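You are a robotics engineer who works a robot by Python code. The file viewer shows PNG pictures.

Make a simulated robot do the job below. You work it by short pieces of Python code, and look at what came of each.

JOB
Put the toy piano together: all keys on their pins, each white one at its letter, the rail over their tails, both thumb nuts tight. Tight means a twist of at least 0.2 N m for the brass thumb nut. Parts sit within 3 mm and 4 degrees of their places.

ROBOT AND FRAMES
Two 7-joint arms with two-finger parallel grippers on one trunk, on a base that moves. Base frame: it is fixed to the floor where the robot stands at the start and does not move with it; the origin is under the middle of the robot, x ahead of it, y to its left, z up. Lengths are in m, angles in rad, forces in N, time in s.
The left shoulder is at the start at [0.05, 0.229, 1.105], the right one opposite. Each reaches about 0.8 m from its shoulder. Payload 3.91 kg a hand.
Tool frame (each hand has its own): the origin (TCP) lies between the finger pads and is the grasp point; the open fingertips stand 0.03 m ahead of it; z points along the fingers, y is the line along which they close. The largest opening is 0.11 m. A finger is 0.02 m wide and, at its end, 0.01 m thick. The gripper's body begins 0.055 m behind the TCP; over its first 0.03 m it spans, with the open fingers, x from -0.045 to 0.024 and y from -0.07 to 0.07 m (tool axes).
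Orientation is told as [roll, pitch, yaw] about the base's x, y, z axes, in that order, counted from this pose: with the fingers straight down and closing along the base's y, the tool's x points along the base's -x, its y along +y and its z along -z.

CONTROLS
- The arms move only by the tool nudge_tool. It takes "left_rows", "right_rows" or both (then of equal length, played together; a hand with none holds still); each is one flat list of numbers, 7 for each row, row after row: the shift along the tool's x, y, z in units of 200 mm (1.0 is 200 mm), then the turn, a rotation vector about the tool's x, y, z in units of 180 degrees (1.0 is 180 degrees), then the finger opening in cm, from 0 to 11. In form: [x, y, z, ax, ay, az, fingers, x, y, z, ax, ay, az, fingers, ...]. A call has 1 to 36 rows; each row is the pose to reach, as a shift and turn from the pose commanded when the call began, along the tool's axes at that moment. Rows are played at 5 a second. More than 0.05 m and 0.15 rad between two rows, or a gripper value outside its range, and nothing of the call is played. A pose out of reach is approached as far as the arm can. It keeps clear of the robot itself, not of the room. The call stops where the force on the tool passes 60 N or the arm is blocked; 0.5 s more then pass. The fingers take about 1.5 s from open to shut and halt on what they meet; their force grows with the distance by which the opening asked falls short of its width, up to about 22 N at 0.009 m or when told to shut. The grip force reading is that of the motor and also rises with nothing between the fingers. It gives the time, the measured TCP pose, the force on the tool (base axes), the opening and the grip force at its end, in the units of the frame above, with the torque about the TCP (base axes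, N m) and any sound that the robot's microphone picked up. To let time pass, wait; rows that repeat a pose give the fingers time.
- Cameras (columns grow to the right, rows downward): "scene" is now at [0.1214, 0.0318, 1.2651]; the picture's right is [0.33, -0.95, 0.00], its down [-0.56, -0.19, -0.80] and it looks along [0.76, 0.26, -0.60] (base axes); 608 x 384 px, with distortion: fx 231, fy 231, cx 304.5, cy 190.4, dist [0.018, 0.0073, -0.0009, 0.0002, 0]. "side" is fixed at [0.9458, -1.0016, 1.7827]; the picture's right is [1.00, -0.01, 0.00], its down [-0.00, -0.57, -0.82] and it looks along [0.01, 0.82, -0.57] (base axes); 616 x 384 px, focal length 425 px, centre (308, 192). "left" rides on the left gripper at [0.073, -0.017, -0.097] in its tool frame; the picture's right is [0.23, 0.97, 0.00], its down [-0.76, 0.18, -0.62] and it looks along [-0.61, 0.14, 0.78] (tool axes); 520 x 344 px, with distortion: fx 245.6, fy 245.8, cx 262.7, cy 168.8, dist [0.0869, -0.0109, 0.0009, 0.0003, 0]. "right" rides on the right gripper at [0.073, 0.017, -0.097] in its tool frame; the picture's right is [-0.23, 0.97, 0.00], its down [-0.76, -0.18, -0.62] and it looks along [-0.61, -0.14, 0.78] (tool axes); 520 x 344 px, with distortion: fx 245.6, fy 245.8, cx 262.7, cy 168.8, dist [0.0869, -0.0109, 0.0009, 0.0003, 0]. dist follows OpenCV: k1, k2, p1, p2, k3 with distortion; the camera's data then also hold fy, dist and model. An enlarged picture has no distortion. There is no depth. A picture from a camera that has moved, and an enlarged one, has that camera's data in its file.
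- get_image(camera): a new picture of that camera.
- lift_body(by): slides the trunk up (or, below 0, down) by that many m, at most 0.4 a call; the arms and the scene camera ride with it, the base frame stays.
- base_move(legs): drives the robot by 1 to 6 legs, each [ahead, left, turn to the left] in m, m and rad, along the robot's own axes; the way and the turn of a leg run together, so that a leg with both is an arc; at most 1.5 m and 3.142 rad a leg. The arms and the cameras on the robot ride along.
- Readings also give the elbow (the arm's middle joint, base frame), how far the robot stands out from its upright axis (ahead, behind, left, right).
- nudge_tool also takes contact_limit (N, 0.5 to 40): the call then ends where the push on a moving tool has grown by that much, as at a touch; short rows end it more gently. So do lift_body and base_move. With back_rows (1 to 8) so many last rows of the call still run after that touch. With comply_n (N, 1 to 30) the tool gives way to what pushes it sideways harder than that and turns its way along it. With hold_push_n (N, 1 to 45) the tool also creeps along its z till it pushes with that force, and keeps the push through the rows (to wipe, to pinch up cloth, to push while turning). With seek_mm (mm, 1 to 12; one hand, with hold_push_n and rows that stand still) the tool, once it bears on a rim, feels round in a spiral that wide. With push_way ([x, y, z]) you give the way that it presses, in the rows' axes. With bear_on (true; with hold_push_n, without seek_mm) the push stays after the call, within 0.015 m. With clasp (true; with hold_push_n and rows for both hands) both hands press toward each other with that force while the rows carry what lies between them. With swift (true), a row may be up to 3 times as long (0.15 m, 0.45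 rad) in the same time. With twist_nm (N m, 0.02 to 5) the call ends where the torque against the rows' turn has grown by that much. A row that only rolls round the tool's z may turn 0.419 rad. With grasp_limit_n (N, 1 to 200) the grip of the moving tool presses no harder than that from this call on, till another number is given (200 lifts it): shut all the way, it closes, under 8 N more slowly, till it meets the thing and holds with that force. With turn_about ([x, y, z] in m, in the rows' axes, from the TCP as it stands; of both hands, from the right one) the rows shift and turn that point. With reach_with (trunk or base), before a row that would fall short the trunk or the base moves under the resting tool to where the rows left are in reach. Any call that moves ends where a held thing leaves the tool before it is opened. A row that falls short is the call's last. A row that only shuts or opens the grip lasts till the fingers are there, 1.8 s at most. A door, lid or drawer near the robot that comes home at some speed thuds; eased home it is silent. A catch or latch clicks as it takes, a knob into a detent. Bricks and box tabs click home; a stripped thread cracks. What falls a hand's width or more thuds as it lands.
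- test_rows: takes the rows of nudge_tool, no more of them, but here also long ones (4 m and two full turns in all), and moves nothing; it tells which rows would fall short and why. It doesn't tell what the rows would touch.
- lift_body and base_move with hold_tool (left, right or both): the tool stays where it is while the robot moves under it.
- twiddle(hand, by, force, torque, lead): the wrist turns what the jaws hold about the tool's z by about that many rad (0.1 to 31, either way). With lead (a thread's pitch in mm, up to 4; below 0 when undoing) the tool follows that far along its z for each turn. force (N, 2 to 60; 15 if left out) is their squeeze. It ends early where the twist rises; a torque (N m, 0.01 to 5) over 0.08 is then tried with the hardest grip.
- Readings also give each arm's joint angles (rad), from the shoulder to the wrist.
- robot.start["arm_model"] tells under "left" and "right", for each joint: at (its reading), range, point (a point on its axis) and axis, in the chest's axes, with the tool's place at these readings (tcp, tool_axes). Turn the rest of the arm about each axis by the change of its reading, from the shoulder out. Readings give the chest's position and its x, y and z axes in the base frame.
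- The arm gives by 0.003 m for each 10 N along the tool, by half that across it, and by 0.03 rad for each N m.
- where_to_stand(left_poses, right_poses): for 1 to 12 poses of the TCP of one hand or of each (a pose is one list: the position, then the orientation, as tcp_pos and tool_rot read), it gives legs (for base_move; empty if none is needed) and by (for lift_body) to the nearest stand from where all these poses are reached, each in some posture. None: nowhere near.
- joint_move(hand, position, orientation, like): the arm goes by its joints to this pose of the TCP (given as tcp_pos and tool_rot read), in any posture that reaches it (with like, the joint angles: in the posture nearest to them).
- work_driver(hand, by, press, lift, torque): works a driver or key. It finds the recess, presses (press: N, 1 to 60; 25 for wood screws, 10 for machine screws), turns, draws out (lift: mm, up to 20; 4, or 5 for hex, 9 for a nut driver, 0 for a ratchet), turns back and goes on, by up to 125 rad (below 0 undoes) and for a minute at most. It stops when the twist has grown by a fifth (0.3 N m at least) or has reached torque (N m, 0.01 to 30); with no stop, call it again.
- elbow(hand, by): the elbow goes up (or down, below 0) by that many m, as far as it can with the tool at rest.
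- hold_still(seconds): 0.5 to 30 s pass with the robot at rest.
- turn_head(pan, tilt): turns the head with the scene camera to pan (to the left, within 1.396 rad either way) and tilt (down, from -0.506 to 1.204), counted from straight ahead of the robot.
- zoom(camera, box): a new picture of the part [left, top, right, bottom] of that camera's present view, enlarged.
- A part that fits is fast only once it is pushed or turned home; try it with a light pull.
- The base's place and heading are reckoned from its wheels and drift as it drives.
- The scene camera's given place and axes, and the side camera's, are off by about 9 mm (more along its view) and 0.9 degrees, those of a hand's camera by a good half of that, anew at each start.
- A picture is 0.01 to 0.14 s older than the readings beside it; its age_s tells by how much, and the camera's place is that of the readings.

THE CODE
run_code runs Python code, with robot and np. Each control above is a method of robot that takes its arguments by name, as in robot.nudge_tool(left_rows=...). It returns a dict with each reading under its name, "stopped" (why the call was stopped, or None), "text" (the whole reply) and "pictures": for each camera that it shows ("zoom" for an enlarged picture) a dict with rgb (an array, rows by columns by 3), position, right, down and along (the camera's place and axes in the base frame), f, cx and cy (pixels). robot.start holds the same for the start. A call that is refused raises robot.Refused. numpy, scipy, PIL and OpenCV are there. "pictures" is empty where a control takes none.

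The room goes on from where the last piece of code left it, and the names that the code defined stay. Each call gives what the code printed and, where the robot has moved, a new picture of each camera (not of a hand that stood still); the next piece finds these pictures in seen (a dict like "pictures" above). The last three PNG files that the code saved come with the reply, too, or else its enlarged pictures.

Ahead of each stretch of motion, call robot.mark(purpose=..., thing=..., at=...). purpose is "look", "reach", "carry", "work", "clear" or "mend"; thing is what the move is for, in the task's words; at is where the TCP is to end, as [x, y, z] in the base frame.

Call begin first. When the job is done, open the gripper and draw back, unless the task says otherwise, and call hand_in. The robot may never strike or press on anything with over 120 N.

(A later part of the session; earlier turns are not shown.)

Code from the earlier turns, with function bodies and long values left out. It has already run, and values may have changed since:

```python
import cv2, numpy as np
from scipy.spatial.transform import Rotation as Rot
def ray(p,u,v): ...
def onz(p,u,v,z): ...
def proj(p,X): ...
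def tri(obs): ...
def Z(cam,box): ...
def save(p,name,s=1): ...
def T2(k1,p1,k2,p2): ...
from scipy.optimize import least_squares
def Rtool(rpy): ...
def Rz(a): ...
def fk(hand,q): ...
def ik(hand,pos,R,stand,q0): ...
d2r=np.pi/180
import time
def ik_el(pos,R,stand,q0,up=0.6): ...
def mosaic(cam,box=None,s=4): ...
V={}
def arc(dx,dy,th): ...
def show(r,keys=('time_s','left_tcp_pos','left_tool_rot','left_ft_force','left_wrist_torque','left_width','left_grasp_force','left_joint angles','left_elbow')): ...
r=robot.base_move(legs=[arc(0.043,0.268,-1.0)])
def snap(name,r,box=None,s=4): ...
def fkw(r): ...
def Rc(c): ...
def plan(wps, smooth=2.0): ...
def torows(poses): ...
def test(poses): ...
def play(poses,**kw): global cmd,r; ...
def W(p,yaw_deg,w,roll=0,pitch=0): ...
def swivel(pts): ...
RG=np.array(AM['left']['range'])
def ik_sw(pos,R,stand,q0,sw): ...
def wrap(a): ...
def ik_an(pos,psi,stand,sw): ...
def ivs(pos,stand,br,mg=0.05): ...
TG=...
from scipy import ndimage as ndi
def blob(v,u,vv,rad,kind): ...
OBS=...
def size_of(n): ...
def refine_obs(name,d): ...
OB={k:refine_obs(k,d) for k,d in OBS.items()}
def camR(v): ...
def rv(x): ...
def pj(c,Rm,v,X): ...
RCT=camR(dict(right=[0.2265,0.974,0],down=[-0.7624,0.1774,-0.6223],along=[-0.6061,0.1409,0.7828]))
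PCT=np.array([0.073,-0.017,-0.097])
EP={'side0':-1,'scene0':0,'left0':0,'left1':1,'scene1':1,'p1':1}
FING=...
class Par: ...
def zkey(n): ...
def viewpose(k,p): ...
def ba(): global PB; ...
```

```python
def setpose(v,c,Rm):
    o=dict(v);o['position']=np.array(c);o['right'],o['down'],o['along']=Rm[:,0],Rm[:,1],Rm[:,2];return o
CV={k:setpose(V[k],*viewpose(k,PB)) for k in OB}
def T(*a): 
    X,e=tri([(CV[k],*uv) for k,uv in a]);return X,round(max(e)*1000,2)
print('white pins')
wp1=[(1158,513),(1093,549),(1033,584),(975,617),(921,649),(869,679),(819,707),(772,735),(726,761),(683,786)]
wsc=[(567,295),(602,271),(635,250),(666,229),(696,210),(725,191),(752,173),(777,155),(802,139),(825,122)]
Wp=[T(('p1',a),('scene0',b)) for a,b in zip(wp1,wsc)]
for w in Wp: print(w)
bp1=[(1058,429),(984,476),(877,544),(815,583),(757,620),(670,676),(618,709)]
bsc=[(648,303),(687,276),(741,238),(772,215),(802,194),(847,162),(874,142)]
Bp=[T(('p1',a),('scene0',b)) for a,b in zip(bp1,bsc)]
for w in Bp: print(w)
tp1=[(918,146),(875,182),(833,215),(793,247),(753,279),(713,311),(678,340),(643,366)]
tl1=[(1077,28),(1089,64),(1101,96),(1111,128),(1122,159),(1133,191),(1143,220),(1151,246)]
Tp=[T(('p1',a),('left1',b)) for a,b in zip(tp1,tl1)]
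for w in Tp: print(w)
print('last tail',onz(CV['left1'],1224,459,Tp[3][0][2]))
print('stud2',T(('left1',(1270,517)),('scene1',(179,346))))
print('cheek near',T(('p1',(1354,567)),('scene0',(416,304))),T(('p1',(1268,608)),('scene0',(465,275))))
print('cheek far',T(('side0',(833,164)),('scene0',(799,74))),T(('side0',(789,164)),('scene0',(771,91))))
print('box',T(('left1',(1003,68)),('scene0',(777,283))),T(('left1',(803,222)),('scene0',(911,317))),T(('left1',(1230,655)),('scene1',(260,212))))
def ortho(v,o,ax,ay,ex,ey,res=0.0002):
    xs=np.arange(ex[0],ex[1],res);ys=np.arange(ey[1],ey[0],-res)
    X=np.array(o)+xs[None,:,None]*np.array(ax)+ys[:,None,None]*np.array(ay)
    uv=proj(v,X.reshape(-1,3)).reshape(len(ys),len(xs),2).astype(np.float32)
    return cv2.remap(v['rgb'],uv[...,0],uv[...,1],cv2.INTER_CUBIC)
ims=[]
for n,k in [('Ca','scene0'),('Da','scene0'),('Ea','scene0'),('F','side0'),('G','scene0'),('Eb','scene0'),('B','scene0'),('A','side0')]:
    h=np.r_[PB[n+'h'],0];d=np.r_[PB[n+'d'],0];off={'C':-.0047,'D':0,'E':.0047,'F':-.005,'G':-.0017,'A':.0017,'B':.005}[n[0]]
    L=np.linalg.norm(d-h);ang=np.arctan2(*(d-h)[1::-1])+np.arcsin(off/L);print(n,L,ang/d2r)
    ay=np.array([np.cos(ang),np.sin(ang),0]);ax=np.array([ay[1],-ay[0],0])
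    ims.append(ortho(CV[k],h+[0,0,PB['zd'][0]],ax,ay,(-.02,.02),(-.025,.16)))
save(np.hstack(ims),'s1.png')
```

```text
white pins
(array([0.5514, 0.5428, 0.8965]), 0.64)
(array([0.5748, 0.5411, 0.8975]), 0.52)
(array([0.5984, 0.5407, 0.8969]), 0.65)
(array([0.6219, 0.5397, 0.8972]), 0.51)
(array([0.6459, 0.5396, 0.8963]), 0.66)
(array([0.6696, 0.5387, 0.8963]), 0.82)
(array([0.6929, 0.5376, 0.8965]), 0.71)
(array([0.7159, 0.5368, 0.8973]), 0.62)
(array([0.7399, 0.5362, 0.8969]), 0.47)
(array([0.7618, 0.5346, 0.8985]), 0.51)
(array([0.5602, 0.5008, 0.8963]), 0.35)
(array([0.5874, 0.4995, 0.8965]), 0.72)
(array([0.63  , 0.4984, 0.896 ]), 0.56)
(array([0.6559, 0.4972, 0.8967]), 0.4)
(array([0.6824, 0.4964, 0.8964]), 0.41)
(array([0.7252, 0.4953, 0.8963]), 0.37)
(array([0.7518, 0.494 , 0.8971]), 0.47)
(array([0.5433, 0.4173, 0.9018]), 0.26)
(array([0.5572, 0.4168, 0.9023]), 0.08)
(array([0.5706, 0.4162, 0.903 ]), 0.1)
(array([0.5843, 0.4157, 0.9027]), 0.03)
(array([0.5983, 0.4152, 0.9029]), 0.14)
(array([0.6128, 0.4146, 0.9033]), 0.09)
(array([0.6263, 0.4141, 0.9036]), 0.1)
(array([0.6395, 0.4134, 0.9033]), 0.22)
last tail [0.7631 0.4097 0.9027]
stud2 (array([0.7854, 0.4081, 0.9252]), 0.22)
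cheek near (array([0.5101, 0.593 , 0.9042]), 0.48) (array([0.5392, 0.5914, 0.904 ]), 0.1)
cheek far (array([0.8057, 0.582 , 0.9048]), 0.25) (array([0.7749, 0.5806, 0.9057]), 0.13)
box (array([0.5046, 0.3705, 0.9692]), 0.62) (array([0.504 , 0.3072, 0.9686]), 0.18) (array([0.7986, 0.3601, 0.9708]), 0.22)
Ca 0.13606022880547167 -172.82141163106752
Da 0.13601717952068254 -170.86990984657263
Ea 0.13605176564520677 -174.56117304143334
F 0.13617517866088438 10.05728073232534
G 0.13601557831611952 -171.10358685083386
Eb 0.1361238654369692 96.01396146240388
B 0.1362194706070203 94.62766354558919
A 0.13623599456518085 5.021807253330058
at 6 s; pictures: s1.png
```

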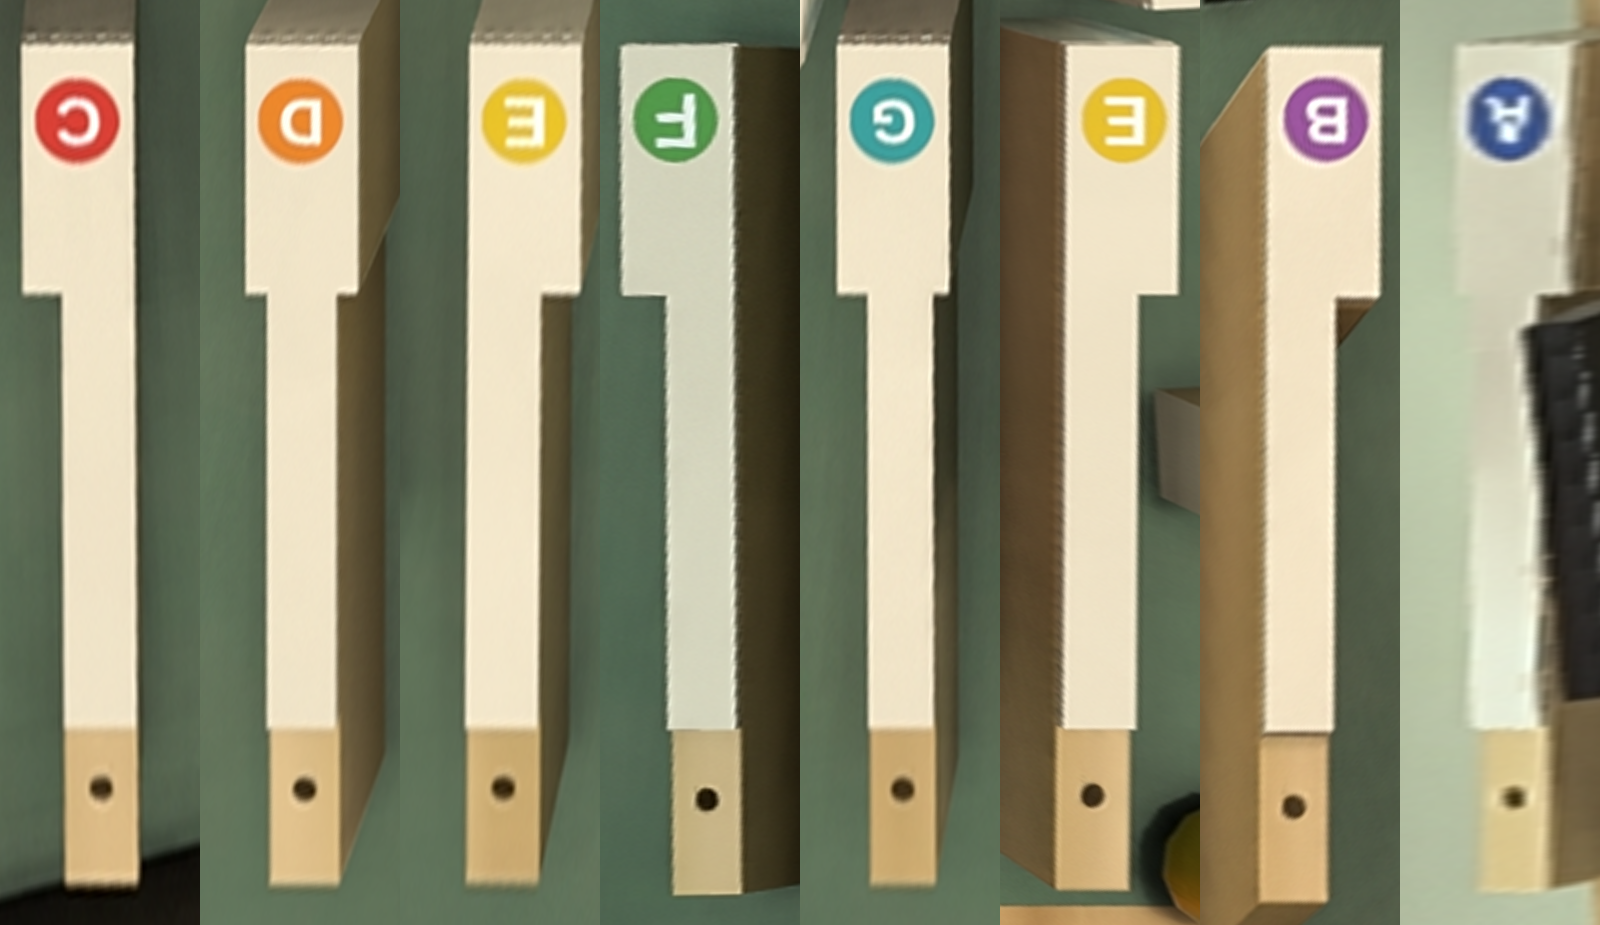

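```python
def loc(X,o,ang):  # ang: direction of the local +y (toward the key's front)
    return np.round((Rz(-(ang-np.pi/2))@(np.array(X)-o))*1000,1)
o=np.r_[PB['k4h'],PB['zh']]
pts=[T(('left1',(524,231)),('scene1',(781,702))),T(('left1',(541,247)),('scene1',(773,682))),T(('left1',(696,90)),('scene1',(527,818))),T(('left1',(679,69)),('scene1',(531,843))),T(('left1',(467,310)),('scene1',(894,640))),T(('left1',(450,291)),('scene1',(904,658)))]
a=np.arctan2(*(pts[2][0]-pts[1][0])[1::-1]);print(a/d2r)
for X,e in pts: print(loc(X,o,a),e)
print('bottom',[loc(onz(CV['scene1'],*uv,z),o,a) for uv in [(916,683),(556,893)] for z in (0.867,0.868,0.869)])
po=np.array([0.6533,0.4133,0.886]);pa=np.pi/2-2.0*d2r
for k,uv,z in [('p1',(919,80),.886),('p1',(961,146),.886),('p1',(571,697),.886),('p1',(606,727),.886),('p1',(654,763),.886),('p1',(1166,457),.886),('p1',(1193,499),.886),('scene0',(909,150),.886),('scene0',(851,136),.886),('left1',(1180,464),.886),('left1',(1222,443),.886),('p1',(921,130),.886),('p1',(1057,412),.886),('p1',(1155,497),.886),('scene0',(689,293),.886),('scene0',(637,267),.886),('p1',(1230,546),.897),('p1',(1253,587),.897),('scene0',(499,283),.897),('scene0',(525,290),.897),('scene0',(773,111),.897),('scene0',(797,115),.897),('scene0',(730,371),.9045)]:
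    print(k,uv,loc(onz(CV[k],*uv,z),po,pa))
for X in [Wp[0][0],Wp[8][0],Bp[0][0],Tp[0][0],[0.7631,0.4097,0.9027],[0.7854,0.4081,0.9252],np.r_[PB['s1'],PB['zs']],[0.5101,0.593,0.9042],[0.5392,0.5914,0.904],[0.8057,0.582,0.9048],[0.5046,0.3705,0.9692],[0.504,0.3072,0.9686],[0.7986,0.3601,0.9708]]: print(loc(X,po,pa))
print([loc(T(('p1',a_),('scene0',b_))[0],po,pa) for a_,b_ in [((571,697),(878,145)),((606,727),(878,145)),((654,763),(851,136)),((1148,619),(545,265)),((1037,679),(610,223)),((934,734),(670,185))]])
```

```text
94.68831359756336
[-4.  20.4 10. ] 0.53
[ 5.8 20.6 10.4] 0.08
[ 5.8 95.2  9.4] 0.02
[-4.6 95.3  9.5] 0.31
[  6.4 -18.8  -2. ] 0.11
[ -5.2 -18.3  -0.9] 0.29
bottom [array([ -4.8, -18.7, -17.5]), array([ -5.6, -18.7, -16.5]), array([ -6.4, -18.6, -15.5]), array([ -5.2,  99.4, -17.5]), array([ -6.1,  99.2, -16.5]), array([ -6.9,  98.9, -15.5])]
p1 (919, 80) [-116.6   -9.9    0. ]
p1 (961, 146) [-116.3    8.1    0. ]
p1 (571, 697) [115.2  74.7   0. ]
p1 (606, 727) [116.2  92.5   0. ]
p1 (654, 763) [115.5 116.6   0. ]
p1 (1166, 457) [-116.9  116.3    0. ]
p1 (1193, 499) [-116.8  134.4    0. ]
scene0 (909, 150) [114.  73.   0.]
scene0 (851, 136) [115.9 116.2   0. ]
left1 (1180, 464) [116.4  -9.2   0. ]
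left1 (1222, 443) [117.4   8.4   0. ]
p1 (921, 130) [-110.1   -0.7    0. ]
p1 (1057, 412) [-96.9  83.9   0. ]
p1 (1155, 497) [-107.   126.7    0. ]
scene0 (689, 293) [-68.5  84.9   0. ]
scene0 (637, 267) [-58.9 126.9   0. ]
p1 (1230, 546) [-119.9  150.1   11. ]
p1 (1253, 587) [-119.   168.8   11. ]
scene0 (499, 283) [-111.5  163.5   11. ]
scene0 (525, 290) [-111.4  146.8   11. ]
scene0 (773, 111) [107.5 165.7  11. ]
scene0 (797, 115) [108.7 148.7  11. ]
scene0 (730, 371) [-135.4    0.4   18.5]
[-106.4  125.8   10.5]
[ 82.3 125.8  10.9]
[-96.1  84.2  10.3]
[-110.     0.2   15.8]
[109.9   0.2  16.7]
[132.2  -0.6  39.2]
[-134.4   -0.8   39.1]
[-149.4  174.6   18.2]
[-120.2  174.    18. ]
[146.4 173.9  18.8]
[-147.1  -48.    83.2]
[-145.5 -111.2   82.6]
[147.1 -48.1  84.8]
[array([89.9, 69.8, 19. ]), array([113.4,  92.9,   0.8]), array([116.1, 116.6,  -0.3]), array([-82.4, 164.3,   5.2]), array([-36.3, 163.6,   6.4]), array([ 10.5, 163.2,   7. ])]
at 6 s; pictures: none, as the robot has not moved
```

```python
G=dict(te=-19.,iv0=14.,step=101.,front=151.,hw=22.4,tiv=1.4,H=16.5,hr=2.3,disc=136.,dr=8.4,
 twC=14.6,twD=14.0,twF=13.8,twG=13.2,ofC=3.9,ofF=4.3,ofG=1.5,
 bw=11.3,btw=10.,bh=10.,b0=20.5,b1=95.3,bf=99.,
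 pitch=23.5,vb=84.,vw=126.,fw=9.,pr=1.9,ci=118.5,co=147.5,cz=18.3,cf=174.,bx=-48.,bz=83.,uC=96.1,uF=0.,ft=1.,sv0=150.,sv1=169.,sz=6.,su=133.3,sr=3.)
def wdim(L,g):
    return {'C':(g['twC'],-g['ofC']),'D':(g['twD'],0),'E':(g['twC'],g['ofC']),'F':(g['twF'],-g['ofF']),'G':(g['twG'],-g['ofG']),'A':(g['twG'],g['ofG']),'B':(g['twF'],g['ofF'])}[L]
WS=['C1','D1','E1','F1','G1','A1','B1','C2','D2','E2'];BS=['C#1','D#1','F#1','G#1','A#1','C#2','D#2']
def slot_u(s,g):
    if '#' in s:
        i=WS.index(s[0]+s[2]);a,b=WS[i],WS[i+1]
        return (slot_u(a,g)-wdim(a[0],g)[0]/2+slot_u(b,g)+wdim(b[0],g)[0]/2)/2
    return (4.5-WS.index(s))*g['pitch']-wdim(s[0],g)[1]
WH=np.array([0.,0,1.]);GR=np.array([-1.,1,0]);NO=np.zeros(3)
class E:
    # samples: point, tangent, outward hint, colour polarity (inside minus outside), tag
    def __init__(s): s.X=[];s.T=[];s.O=[];s.C=[];s.tag=[]
    def seg(s,a,b,n,out=NO,col=NO,tag=''):
        a=np.array(a,float);b=np.array(b,float);t=((np.arange(n)+1)/(n+1))[:,None]
        s.add(a+t*(b-a),np.tile((b-a)/np.linalg.norm(b-a),(n,1)),np.tile(out,(n,1)),col,tag)
    def circ(s,c,r,n,col=NO,tag=''):
        a=np.arange(n)*2*np.pi/n;d=np.stack([np.cos(a),np.sin(a),0*a],1)
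        s.add(np.array(c)+r*d,np.stack([-np.sin(a),np.cos(a),0*a],1),d,col,tag)
    def add(s,X,T,O,col,tag): s.X.append(X);s.T.append(T);s.O.append(O);s.C.append(np.tile(col,(len(X),1)));s.tag+=[tag]*len(X)
    def done(s): return np.vstack(s.X)/1000,np.vstack(s.T),np.vstack(s.O).astype(float),np.vstack(s.C),np.array(s.tag)
ex,ey=np.array([1.,0,0]),np.array([0,1.,0]);ez=np.array([0,0,1.]);DK=-np.ones(3)/1.7
def key_edges(L,g,cam):
    e=E();H=g['H']
    if L!='k':
        tw,of=wdim(L,g);t=tw/2;h0,h1=of-g['hw']/2,of+g['hw']/2;z=g['tiv']
        for s in (-1,1):
            e.seg((s*t,g['iv0'],z),(s*t,g['step'],z),28,s*ex,WH,'iv')
            e.seg((s*t,g['te'],0),(s*t,g['iv0'],0),10,s*ex,-DK,'wood')
            hh=h1 if s>0 else h0
            e.seg((hh,g['step'],z),(hh,g['front'],z),16,s*ex,WH,'head')
            if L in 'DGA' or (s<0)==(L in 'CF'): e.seg((s*t,g['step'],z),(hh,g['step'],z),3,-ey,WH,'step')
            e.seg((s*t,g['te'],-H),(s*t,g['step'],-H),16,s*ex,NO,'bot')
            e.seg((hh,g['step'],-H),(hh,g['front'],-H),6,s*ex,NO,'bot')
        e.seg((-t,g['te'],0),(t,g['te'],0),6,-ey,-DK,'end');e.seg((-t,g['iv0'],z),(t,g['iv0'],z),6,-ey,WH,'iv0');e.seg((h0,g['front'],z),(h1,g['front'],z),8,ey,WH,'front')
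        e.circ((of,g['disc'],z),g['dr'],16,NO,'disc')
    else:
        t=g['bw']/2;tt=g['btw']/2;z=g['bh']
        for s in (-1,1):
            e.seg((s*t,g['te'],0),(s*t,g['b0'],0),12,s*ex,NO,'wood');e.seg((s*tt,g['b0'],z),(s*tt,g['b1'],z),22,s*ex,NO,'top')
            e.seg((s*t,g['te'],-H),(s*t,g['bf'],-H),24,s*ex,NO,'bot')
            e.seg((s*t,g['te'],-H),(s*t,g['te'],0),4,s*ex,NO,'vert');e.seg((s*t,g['bf'],-H),(s*t,g['bf'],0),4,s*ex,NO,'vert')
        e.seg((-t,g['te'],0),(t,g['te'],0),5,-ey,NO,'end');e.seg((-t,g['te'],-H),(t,g['te'],-H),5,-ey,NO,'bot');e.seg((-t,g['bf'],-H),(t,g['bf'],-H),5,ey,NO,'bot')
        e.seg((-tt,g['b0'],z),(tt,g['b0'],z),5,-ey,NO,'top0');e.seg((-tt,g['b1'],z),(tt,g['b1'],z),5,ey,NO,'top1')
    e.circ((0,0,0),g['hr'],12,DK,'hole')
    return e.done()
def key_boxes(L,g):
    if L=='k': return [((-g['bw']/2,g['te'],-g['H']),(g['bw']/2,g['bf'],0)),((-g['btw']/2,g['b0'],-1),(g['btw']/2,g['b1'],g['bh'])),((-g['btw']/2,g['b1']-1,-1),(g['btw']/2,(g['b1']+g['bf'])/2,g['bh']/2))]
    tw,of=wdim(L,g)
    return [((-tw/2,g['te'],-g['H']),(tw/2,g['front'],0)),((-tw/2,g['iv0'],-1),(tw/2,g['front'],g['tiv'])),((of-g['hw']/2,g['step'],-g['H']),(of+g['hw']/2,g['front'],g['tiv']))]
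def pinlist(g):
    return [(slot_u(s,g),0,16.) for s in WS+BS]+[(slot_u(s,g),g['vb'],10.) for s in BS]+[((4.5-i)*g['pitch'],g['vw'],10.) for i in range(10)]
def piano_edges(L,g,cam):
    e=E();cam=cam*1000
    def pin(u,v,z0,z1,r,n,tag):
        d=np.array([u,v,0])-cam;nn=np.cross(d,ez);nn/=np.linalg.norm(nn)
        for s in (-1,1): e.seg(np.array([u,v,z0])+s*r*nn,np.array([u,v,z1])+s*r*nn,n,s*nn,NO,tag)
    for u,v,h in pinlist(g): pin(u,v,0.5,h-2.5,g['pr'],3,'pin')
    for s in (-1,1):
        pin(s*g['su'],0,g['cz'],g['cz']+18,g['sr'],4,'stud')
        for v in (0,g['vb'],g['vw']): e.seg((-116,v+s*g['fw'],0),(116,v+s*g['fw'],0),40,s*ey,GR,'felt')
        e.seg((s*g['ci'],g['bx'],g['cz']),(s*g['ci'],g['cf'],g['cz']),30,-s*ex,NO,'cheek')
        e.seg((s*g['co'],g['bx'],g['cz']),(s*g['co'],g['cf'],g['cz']),30,s*ex,NO,'cheek')
        e.seg((s*g['ci'],g['cf'],g['cz']),(s*g['co'],g['cf'],g['cz']),6,ey,NO,'cheek')
        e.seg((-114,g['sv1'] if s>0 else g['sv0'],g['sz']),(114,g['sv1'] if s>0 else g['sv0'],g['sz']),40,s*ey,WH,'strip')
    return e.done()
def piano_boxes(L,g):
    return [((g['ci'],g['bx'],-12),(g['co'],g['cf'],g['cz'])),((-g['co'],g['bx'],-12),(-g['ci'],g['cf'],g['cz'])),((-g['co']-1,-112,-12),(g['co']+1,g['bx']+1,g['bz']+1)),((-g['ci'],g['sv0']-1,-12),(g['ci'],g['cf'],g['sz'])),((-g['co'],-112,-16),(g['co'],g['cf'],-g['ft']))]
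EDG={'P':piano_edges};BOX={'P':piano_boxes}
def edges(L,g,R,t,c):
    X,Tn,O,C,tag=EDG.get(L,key_edges)(L,g,R.T@(c-t));return X@R.T+t,Tn@R.T,O@R.T,C,tag
def boxes(L,g,R,t): return [(R,t,np.array(a)/1000+.00025,np.array(b)/1000-.00025) for a,b in BOX.get(L,key_boxes)(L,g)]
def hand_boxes(R,t,w):
    o=[]
    for s in (-1,1):
        for z0,z1,th in ((0,.0315,.012),(-.06,0.008,.021)):
            y=sorted([s*(w/2-.0008),s*(w/2+th)]);o.append((R,t,np.array([-.0112,y[0],z0]),np.array([.0112,y[1],z1])))
    o.append((R,t,np.array([-.045,-.09,-.09]),np.array([.026,.09,-.0535])));return o
def visible(c,X,bx):
    ok=np.ones(len(X),bool)
    for R,t,lo,hi in bx:
        o=R.T@(c-t);d=(X-c)@R;d=np.where(abs(d)<1e-12,1e-12,d)
        t0=(lo-o)/d;t1=(hi-o)/d;a=np.minimum(t0,t1).max(1);b=np.maximum(t0,t1).min(1)
        ok&=~((a<b)&(a<1)&(b>0))
    return ok
def smooth(v):
    if 'sm' not in v: v['sm']=cv2.GaussianBlur(v['rgb'].astype(np.float32),(0,0),0.8)
    return v['sm']
def profiles(v,c,Rm,ed,bx,w,shift=None):
    X,Tn,O,C,tag=ed;uv=pj(c,Rm,v,X);t=pj(c,Rm,v,X+Tn*1e-4)-uv;t/=np.linalg.norm(t,axis=1)[:,None]+1e-12
    n=np.stack([t[:,1],-t[:,0]],1);sg=np.sign(((pj(c,Rm,v,X+O*1e-4)-uv)*n).sum(1));n*=np.where(sg==0,1,sg)[:,None]
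    im=smooth(v);h,wd=im.shape[:2]
    ok=(((X-c)@Rm[:,2])>0.02)&(uv[:,0]>w+22)&(uv[:,0]<wd-w-22)&(uv[:,1]>w+22)&(uv[:,1]<h-w-22)&visible(c,X,bx)
    i=np.nonzero(ok)[0];s=np.arange(-w-.5,w+.51,.5)
    if len(i)==0: return i,uv[i],n[i],s[1:-1],np.zeros((0,len(s)-2))
    pr=0
    for k in (-1.5,0,1.5):
        q=(uv[i,None]+n[i,None]*s[None,:,None]+k*t[i,None]).astype(np.float32);pr=pr+cv2.remap(im,q[...,0],q[...,1],cv2.INTER_CUBIC)/3
    d=pr[:,:-2]-pr[:,2:];pol=np.abs(C[i]).sum(1)>0
    gm=np.where(pol[:,None],np.maximum(0,(d*C[i,None]).sum(2)),np.linalg.norm(d,axis=2))
    return i,uv[i],n[i],s[1:-1],gm
def match(v,c,Rm,ed,bx,w,coarse=False,thr=2.5):
    i,uv,n,s,gm=profiles(v,c,Rm,ed,bx,w)
    if len(i)==0: return i,uv,n,np.zeros(0)
    cen=np.zeros(len(i));sig=w*0.6
    if coarse:
        best=-1;gs=ndi.gaussian_filter1d(np.sqrt(gm),3,axis=1)
        for dx in np.arange(-w,w+.1,1.):
            for dy in np.arange(-w,w+.1,1.):
                if dx*dx+dy*dy>w*w: continue
                o=n@[dx,dy];sc=gs[np.arange(len(i)),np.clip(np.round((o+w)*2).astype(int),0,len(s)-1)].sum()
                if sc>best: best=sc;cen=o
        sig=4
    pk=np.zeros_like(gm,bool);pk[:,1:-1]=(gm[:,1:-1]>=gm[:,:-2])&(gm[:,1:-1]>gm[:,2:])
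    sc=np.where(pk,gm**0.7,0)*np.exp(-.5*((s[None]-cen[:,None])/sig)**2);j=sc.argmax(1).clip(1,len(s)-2);a=np.arange(len(i))
    y0,y1,y2=gm[a,j-1],gm[a,j],gm[a,j+1];off=s[j]+.5*np.clip(.5*(y0-y2)/(y0-2*y1+y2-1e-9),-1,1)
    ok=(y1>thr)&(sc[a,j]>0)
    return i[ok],(uv+n*off[:,None])[ok],n[ok],np.minimum(1,y1/12)[ok]
def rob(e,k=1.0): return np.sign(e)*k*np.sqrt(np.log1p((e/k)**2))
def overlay(v,c,Rm,eds,bx,ms=None):
    im=v['rgb'].copy()
    for ed in eds:
        ok=visible(c,ed[0],bx)&(((ed[0]-c)@Rm[:,2])>0.02)
        for u in pj(c,Rm,v,ed[0][ok]):
            if abs(u).max()<5000: cv2.circle(im,(int(u[0]*16),int(u[1]*16)),22,(0,255,255),-1,cv2.LINE_AA,4)
    return im
# loose parts: name -> type, x, y, angle of the frame about z
KEY={}
for n in ['A','B','Ca','Cb','Da','Db','Ea','Eb','F','G']:
    d=PB[n+'d']-PB[n+'h'];KEY[n]=[n[0],np.r_[PB[n+'h'],np.arctan2(d[1],d[0])+np.arcsin(wdim(n[0],G)[1]/136)-np.pi/2]]
for n,(k,uv) in dict(k1=('scene0',(1482,341)),k2=('scene0',(1657,384)),k3=('scene0',(1725,220)),k4=('left1',(687,80)),k5=('scene0',(680,85)),k6=('scene0',(330,226)),k7=('p1',(1577,467))).items():
    d=onz(CV[k],*uv,PB['zh'][0]+.010)[:2]-PB[n+'h'];KEY[n]=['k',np.r_[PB[n+'h'],np.arctan2(d[1],d[0])-np.pi/2]];print(n,np.linalg.norm(d),np.arctan2(d[1],d[0])/d2r)
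PI=np.array([0.6533,0.4133,0.886,-2.0*d2r]);ZH=PB['zh'][0]
def scene_objs():
    return [('P','P',Rz(PI[3]),PI[:3])]+[(n,L,Rz(p[2]),np.array([p[0],p[1],ZH])) for n,(L,p) in KEY.items()]
def toolpose(c,Rm,m=None):
    m=PB['m_left'] if m is None else m
    R=Rm@(RCT@rv(m[3:])).T;return R,c-R@(PCT+RCT@m[:3])
def allboxes(objs,g,k,c,Rm):
    bx=[b for n,L,R,t in objs for b in boxes(L,g,R,t)]
    if V[k]['cam']=='left': bx+=hand_boxes(*toolpose(c,Rm),V[k].get('r',robot.start)['left_width'])
    return bx
for k in ('p1','left1'):
    c,Rm=viewpose(k,PB);objs=scene_objs();save(overlay(V[k],c,Rm,[edges(L,G,R,t,c) for n,L,R,t in objs],allboxes(objs,G,k,c,Rm)),f'o_{k}.png')
```

```text
k1 0.09641248591431688 14.737639603142895
k2 0.0973293804520917 3.6176577400397227
k3 0.09511406811998768 -67.14800357601284
k4 0.09484481513313844 94.43921919893627
k5 0.09652754328915066 -0.614443169020456
k6 0.095667395161539 11.64381356114089
k7 0.09266404558314133 -78.64563978780737
at 6 s; pictures: o_p1.png, o_left1.png
```

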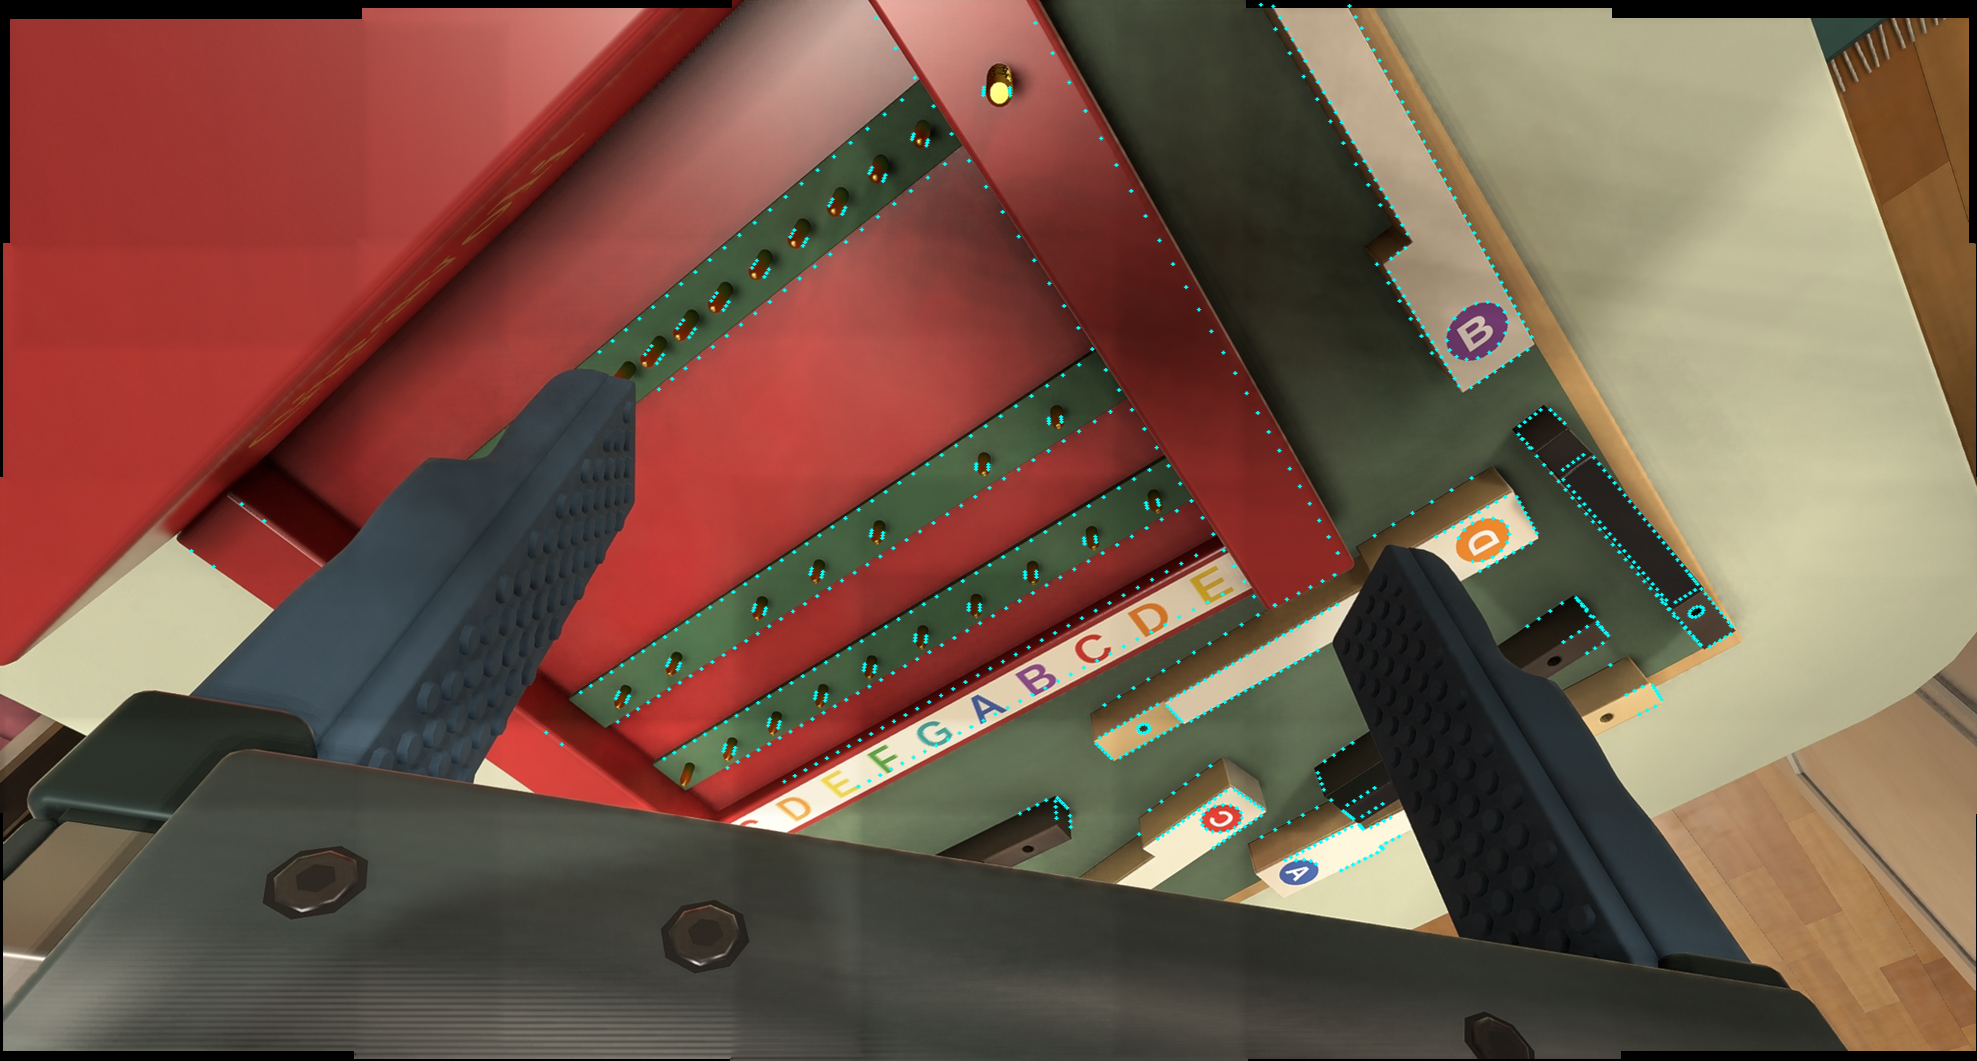

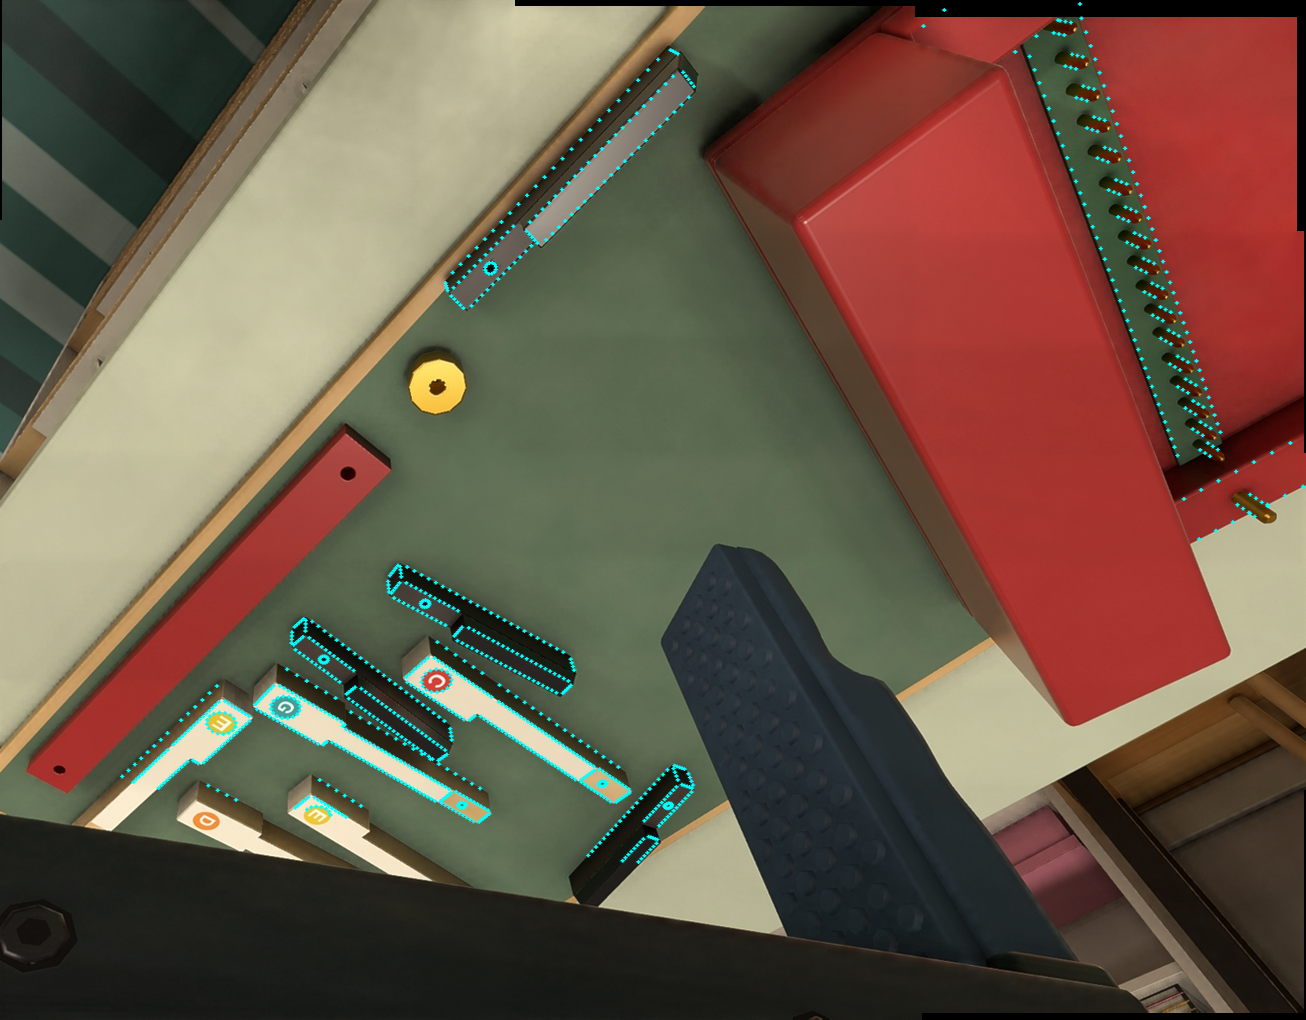

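```python
G.update(sv0=156.,sv1=171.,sz=6.4)
def fit_static(views,names,gk,w,fit_z=False):
    global PI,ZH
    objs=scene_objs();M=[]
    for k in views:
        c,Rm=viewpose(k,PB);bx=allboxes(objs,G,k,c,Rm)
        for n,L,R,t in objs:
            if n in names:
                ed=edges(L,G,R,t,c);m=match(V[k],c,Rm,ed,bx,w)
                if len(m[0]): M.append((k,c,Rm,n,L,m,ed[4][m[0]]))
    P=Par()
    for q in gk: P.add(q,G[q]/1000,0.002)
    for n in names: P.add('o'+n,PI if n=='P' else KEY[n][1],[.005,.005,.005,.03] if n=='P' else [.003,.003,.03])
    def fun(p,det=False):
        g={**G,**{q:p[q][0]*1000 for q in gk}};cache={};out=[]
        for k,c,Rm,n,L,m,tag in M:
            o=p['o'+n];R=Rz(o[-1]);t=o[:3] if n=='P' else np.array([o[0],o[1],ZH])
            if L=='P': X=edges(L,g,R,t,c)[0]
            else:
                if L not in cache: cache[L]=key_edges(L,g,None)[0]
                X=cache[L]@R.T+t
            e=((pj(c,Rm,V[k],X[m[0]])-m[1])*m[2]).sum(1);out.append(e if det else rob(e,.7)*m[3]/.5)
        return out if det else np.concatenate(out)
    p=P.solve(fun,max_nfev=8)
    for q in gk: G[q]=p[q][0]*1000
    for n in names:
        if n=='P': PI=p['oP']
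        else: KEY[n][1]=p['o'+n]
    e=np.concatenate(fun(p,True));tg=np.concatenate([m[6] for m in M])
    print(len(e),{t:(int((tg==t).sum()),round(float(np.median(abs(e[tg==t]))),2)) for t in set(tg)})
t=time.time()
vs=['p1','left1','left0','scene0','scene1','side0']
for w in (5,3): fit_static(vs,['P'],['pitch','vb','vw','fw','pr','ci','co','cz','cf','sv0','sv1','sz','su','sr'],w)
for w in (4,2): fit_static(vs,list(KEY),['te','iv0','step','front','hw','tiv','H','hr','disc','dr','twC','twD','twF','twG','ofC','ofF','ofG','bw','btw','bh','b0','b1','bf'],w)
print(time.time()-t,{k:round(float(x),2) for k,x in G.items()},PI,PI[3]/d2r)
for n,(L,p) in KEY.items(): print(n,p[:2],round(p[2]/d2r+90,2))
print({s:round(float(slot_u(s,G)),2) for s in WS+BS})
```

```text
1682 {np.str_('pin'): (489, 0.12), np.str_('strip'): (240, 0.14), np.str_('cheek'): (330, 0.41), np.str_('felt'): (583, 0.65), np.str_('stud'): (40, 0.46)}
1700 {np.str_('pin'): (485, 0.13), np.str_('strip'): (239, 0.13), np.str_('cheek'): (343, 0.31), np.str_('felt'): (593, 0.45), np.str_('stud'): (40, 0.44)}
8923 {np.str_('iv'): (1662, 0.1), np.str_('top1'): (112, 0.18), np.str_('front'): (264, 0.15), np.str_('iv0'): (190, 0.09), np.str_('hole'): (685, 0.14), np.str_('top'): (1024, 0.25), np.str_('top0'): (121, 0.31), np.str_('wood'): (1236, 0.14), np.str_('head'): (1015, 0.1), np.str_('step'): (121, 0.11), np.str_('bot'): (1344, 0.15), np.str_('end'): (329, 0.16), np.str_('disc'): (521, 0.4), np.str_('vert'): (299, 0.22)}
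8891 {np.str_('iv'): (1654, 0.1), np.str_('top1'): (119, 0.21), np.str_('front'): (265, 0.14), np.str_('iv0'): (190, 0.09), np.str_('hole'): (681, 0.13), np.str_('top'): (1042, 0.24), np.str_('top0'): (126, 0.27), np.str_('wood'): (1222, 0.13), np.str_('head'): (1014, 0.09), np.str_('step'): (119, 0.09), np.str_('bot'): (1325, 0.14), np.str_('end'): (326, 0.15), np.str_('disc'): (519, 0.4), np.str_('vert'): (289, 0.2)}
61.33366250991821 {'te': -18.95, 'iv0': 14.1, 'step': 100.99, 'front': 151.07, 'hw': 22.61, 'tiv': 1.13, 'H': 16.66, 'hr': 2.19, 'disc': 136.04, 'dr': 8.35, 'twC': 14.72, 'twD': 14.03, 'twF': 13.68, 'twG': 13.2, 'ofC': 3.96, 'ofF': 4.33, 'ofG': 1.39, 'bw': 11.37, 'btw': 11.14, 'bh': 11.71, 'b0': 20.17, 'b1': 94.9, 'bf': 99.71, 'pitch': 23.49, 'vb': 84.03, 'vw': 125.97, 'fw': 9.41, 'pr': 1.91, 'ci': 118.22, 'co': 149.12, 'cz': 18.94, 'cf': 175.75, 'bx': -48.0, 'bz': 83.0, 'uC': 96.1, 'uF': 0.0, 'ft': 1.0, 'sv0': 155.58, 'sv1': 172.9, 'sz': 7.17, 'su': 133.34, 'sr': 2.85} [ 0.6518  0.4124  0.8856 -0.034 ] -1.9462393042736805
A [0.462  0.7314] 4.91
B [0.454  0.4175] 94.31
Ca [0.7658 0.0789] -172.54
Cb [0.7402 0.7235] -167.7
Da [ 0.7555 -0.101 ] -170.91
Db [0.6079 0.6286] -177.83
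Ea [ 0.8014 -0.0595] -174.91
Eb [ 0.5804 -0.1902] 95.68
F [ 0.6974 -0.1868] 10.31
G [0.7217 0.0041] -170.99
k1 [0.5872 0.0855] 14.93
k2 [0.5779 0.0207] 3.75
k3 [0.8106 0.0979] -67.25
k4 [0.4733 0.2158] 95.02
k5 [0.6852 0.6584] -1.2
k6 [0.4693 0.6912] 11.69
k7 [0.4219 0.6992] -78.52
{'C1': 109.68, 'D1': 82.23, 'E1': 54.78, 'F1': 39.57, 'G1': 13.14, 'A1': -13.14, 'B1': -39.57, 'C2': -54.78, 'D2': -82.23, 'E2': -109.68, 'C#1': 95.78, 'D#1': 68.68, 'F#1': 26.24, 'G#1': 0.0, 'A#1': -26.24, 'C#2': -68.68, 'D#2': -95.78}
at 6 s; pictures: none, as the robot has not moved
```

```python
G['pitch']=23.5
def piano_edges(L,g,cam):
    e=E();cam=cam*1000
    pl=np.array(pinlist(g));n=3
    d=np.c_[pl[:,:2],0*pl[:,0]]-cam;nn=np.cross(d,ez);nn/=np.linalg.norm(nn,axis=1)[:,None]
    for s in (-1,1):
        for f in (.25,.5,.75): e.add(np.c_[pl[:,:2],.5+f*(pl[:,2]-3)]+s*g['pr']*nn,np.tile(ez,(len(pl),1)),s*nn,NO,'pin')
    for s in (-1,1):
        d=np.array([s*g['su'],0,0])-cam;m=np.cross(d,ez);m/=np.linalg.norm(m)
        for q in (-1,1): e.seg(np.array([s*g['su'],0,g['cz']])+q*g['sr']*m,np.array([s*g['su'],0,g['cz']+18])+q*g['sr']*m,4,q*m,NO,'stud')
        for v in (0,g['vb'],g['vw']):
            z=-g['ft'] if (cam[1]-v-s*g['fw'])*s>0 else 0
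            e.seg((-116,v+s*g['fw'],z),(116,v+s*g['fw'],z),40,s*ey,GR,'felt')
        e.seg((s*g['ci'],g['bx'],g['cz']),(s*g['ci'],g['cf'],g['cz']),16,-s*ex,NO,'cheek')
        e.seg((s*g['co'],g['bx'],g['cz']),(s*g['co'],g['cf'],g['cz']),16,s*ex,NO,'cheek')
        e.seg((s*g['ci'],g['cf'],g['cz']),(s*g['co'],g['cf'],g['cz']),4,ey,NO,'cheek')
        e.seg((-114,g['sv1'] if s>0 else g['sv0'],g['sz']),(114,g['sv1'] if s>0 else g['sv0'],g['sz']),40,s*ey,WH,'strip')
    return e.done()
EDG['P']=piano_edges
fit_static(vs,['P'],['vb','vw','fw','ft','pr','ci','co','cz','cf','sv0','sv1','sz','su','sr'],3)
print({k:round(float(G[k]),2) for k in ['vb','vw','fw','ft','pr','ci','co','cz','cf','sv0','sv1','sz','su','sr']},PI)
def pickpose(n,a,depth,mode,near):
    L,p=KEY[n];top=ZH+(G['bh'] if L=='k' else G['tiv'])/1000
    xy=p[:2]+Rz(p[2])[:2,1]*a/1000;yaw=p[2]+np.pi/2+(0 if mode=='T' else np.pi)
    yaw=near*d2r+wrap(yaw-near*d2r)
    return np.array([*xy,top-depth/1000+0.03]),yaw/d2r
pp,py=pickpose('G',55,7,'T',180);print(pp,py)
ps=plan([(W([0.62,0.22,1.06],115,0.06),0.04),(W(pp+[0,0,0.04],py,0.024),0.04)],3)
t=test(ps)
```

```text
1553 {np.str_('pin'): (490, 0.12), np.str_('strip'): (239, 0.12), np.str_('cheek'): (187, 0.33), np.str_('felt'): (597, 0.14), np.str_('stud'): (40, 0.42)}
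{'vb': 84.04, 'vw': 126.01, 'fw': 8.89, 'ft': 2.41, 'pr': 1.91, 'ci': 118.28, 'co': 149.26, 'cz': 18.07, 'cf': 175.75, 'sv0': 155.49, 'sv1': 172.81, 'sz': 6.37, 'su': 133.4, 'sr': 2.85} [ 0.6519  0.4125  0.8864 -0.0338]
[ 0.6674 -0.0045  0.9086] 189.0069009030207
23 rows: every row is in reach
at 6 s; pictures: scene, side
```

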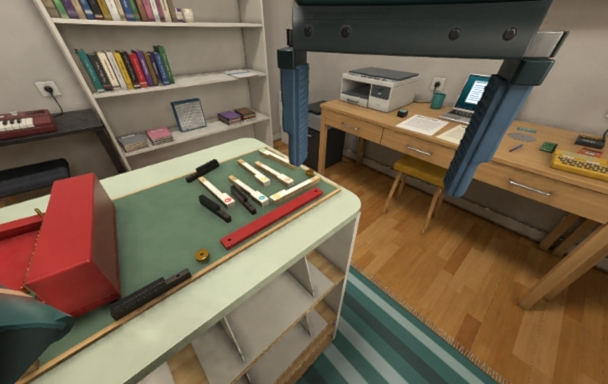

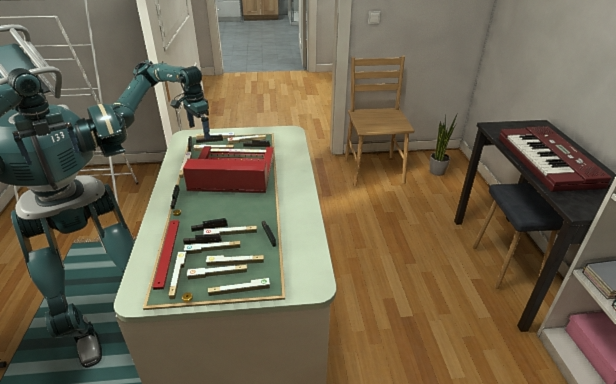

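```python
robot.mark(purpose='reach',thing='white key G',at=[float(x) for x in pp])
play(ps)
v=snap('hG',r,[60,0,460,260],4)
SEAT={}
def seat_pose(s):
    return Rz(PI[3]),PI[:3]+Rz(PI[3])@np.array([slot_u(s,G),0,G['H']])/1000
def scene_objs():
    return [('P','P',Rz(PI[3]),PI[:3])]+[(n,L,Rz(p[2]),np.array([p[0],p[1],ZH])) for n,(L,p) in KEY.items()]+[(s,'k' if '#' in s else s[0],*SEAT[s]) for s in SEAT]
WO=np.zeros(3)  # odometry frame -> map frame (x,y,angle)
def tomap(R,t): return Rz(WO[2])@R,Rz(WO[2])@t+[WO[0],WO[1],0]
def cam_from_tool(R,t):
    m=PB['m_left'];return t+R@(PCT+RCT@m[:3]),R@RCT@rv(m[3:])
def prior_tool(v):
    rr=v['r'];R1=camR(v)@RCT.T;t1=v['position']-R1@PCT;t2,R2=fkw(rr);R3=Rtool(rr['left_tool_rot']);t3=np.array(rr['left_tcp_pos'])
    R=Rot.from_matrix([R1,R1,R2,R3]).mean().as_matrix();return R,(t1*2+t2+t3)/4
REG={}
def register(k,names=None,extra=[],w0=14,verbose=True,sig=(.002,.004)):
    v=V[k];R0_,t0_=tomap(*prior_tool(v));c0,Rm0=cam_from_tool(R0_,t0_);x=np.zeros(6);objs=scene_objs()
    def pose(x): return c0+x[:3],rv(x[3:])@Rm0
    for it,w in enumerate((w0,5,3,2)):
        c,Rm=pose(x);Rt,tt=toolpose(c,Rm)
        bx=allboxes(objs,G,k,c,Rm)+[b for L,R,t in extra for b in boxes(L,G,Rt@R,tt+Rt@t)]
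        eds=[edges(L,G,R,t,c) for n,L,R,t in objs if (n in names if names else n not in SEAT)]
        ed=[np.concatenate(z) for z in zip(*eds)];m=match(v,c,Rm,ed,bx,w,coarse=it==0)
        X=ed[0][m[0]];wt=m[3]*np.where(np.isin(ed[4][m[0]],['cheek','stud','disc','top','top0','top1']),.4,1)
        def res(x): return ((pj(*pose(x),v,X)-m[1])*m[2]).sum(1)
        o=least_squares(lambda x:np.r_[rob(res(x),3 if it==0 else .7)*wt/.5,x/np.repeat(sig,3)],x,x_scale=.001);x=o.x
    c,Rm=pose(x);R,t=toolpose(c,Rm);e=res(x);sd=np.sqrt(np.diag(np.linalg.inv(o.jac.T@o.jac)))
    REG[k]=dict(c=c,Rm=Rm,R=R,t=t,bx=bx,eds=eds,WO=WO.copy())
    Rk,tk=tomap(Rc(v['cmd']),v['cmd'][:3])
    if verbose: print(k,'n',len(e),'med',round(np.median(abs(e)),2),'| tool-reading mm',np.round((t-t0_)*1000,2),'deg',np.round(x[3:]/d2r,2),'| tool-cmd mm',np.round((t-tk)*1000,2),'deg',np.round(Rot.from_matrix(R@Rk.T).as_rotvec()/d2r,2),'| sd',np.round(sd[:3]*1000,2),np.round(sd[3:]/d2r,2))
    return REG[k]
g=register('hG')
save(overlay(v,g['c'],g['Rm'],g['eds'],g['bx']),'s1.png')
```

```text
stopped: None | time_s=11.9 tcp_pos=[0.6683, -0.0033, 0.9507] tool_rot=[-0.002, 0.001, -2.986] ft_force=[-0.4, -1.0, -0.1] wrist_torque=[-0.03, -0.01, 0.04] width=0.024 grasp_force=0.1 joint angles=[-1.026, 2.545, 0.536, 1.108, -0.817, 1.232, 1.272] elbow=[0.5288, 0.2494, 1.2246]
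hG n 581 med 0.38 | tool-reading mm [-0.92 -1.07 -0.8 ] deg [-0.02  0.05  0.05] | tool-cmd mm [-0.72  0.08  0.81] deg [ 0.08  0.11 -0.08] | sd [0.05 0.04 0.03] [0.01 0.01 0.01]
at 12 s; pictures: scene, left, side, s1.png
```

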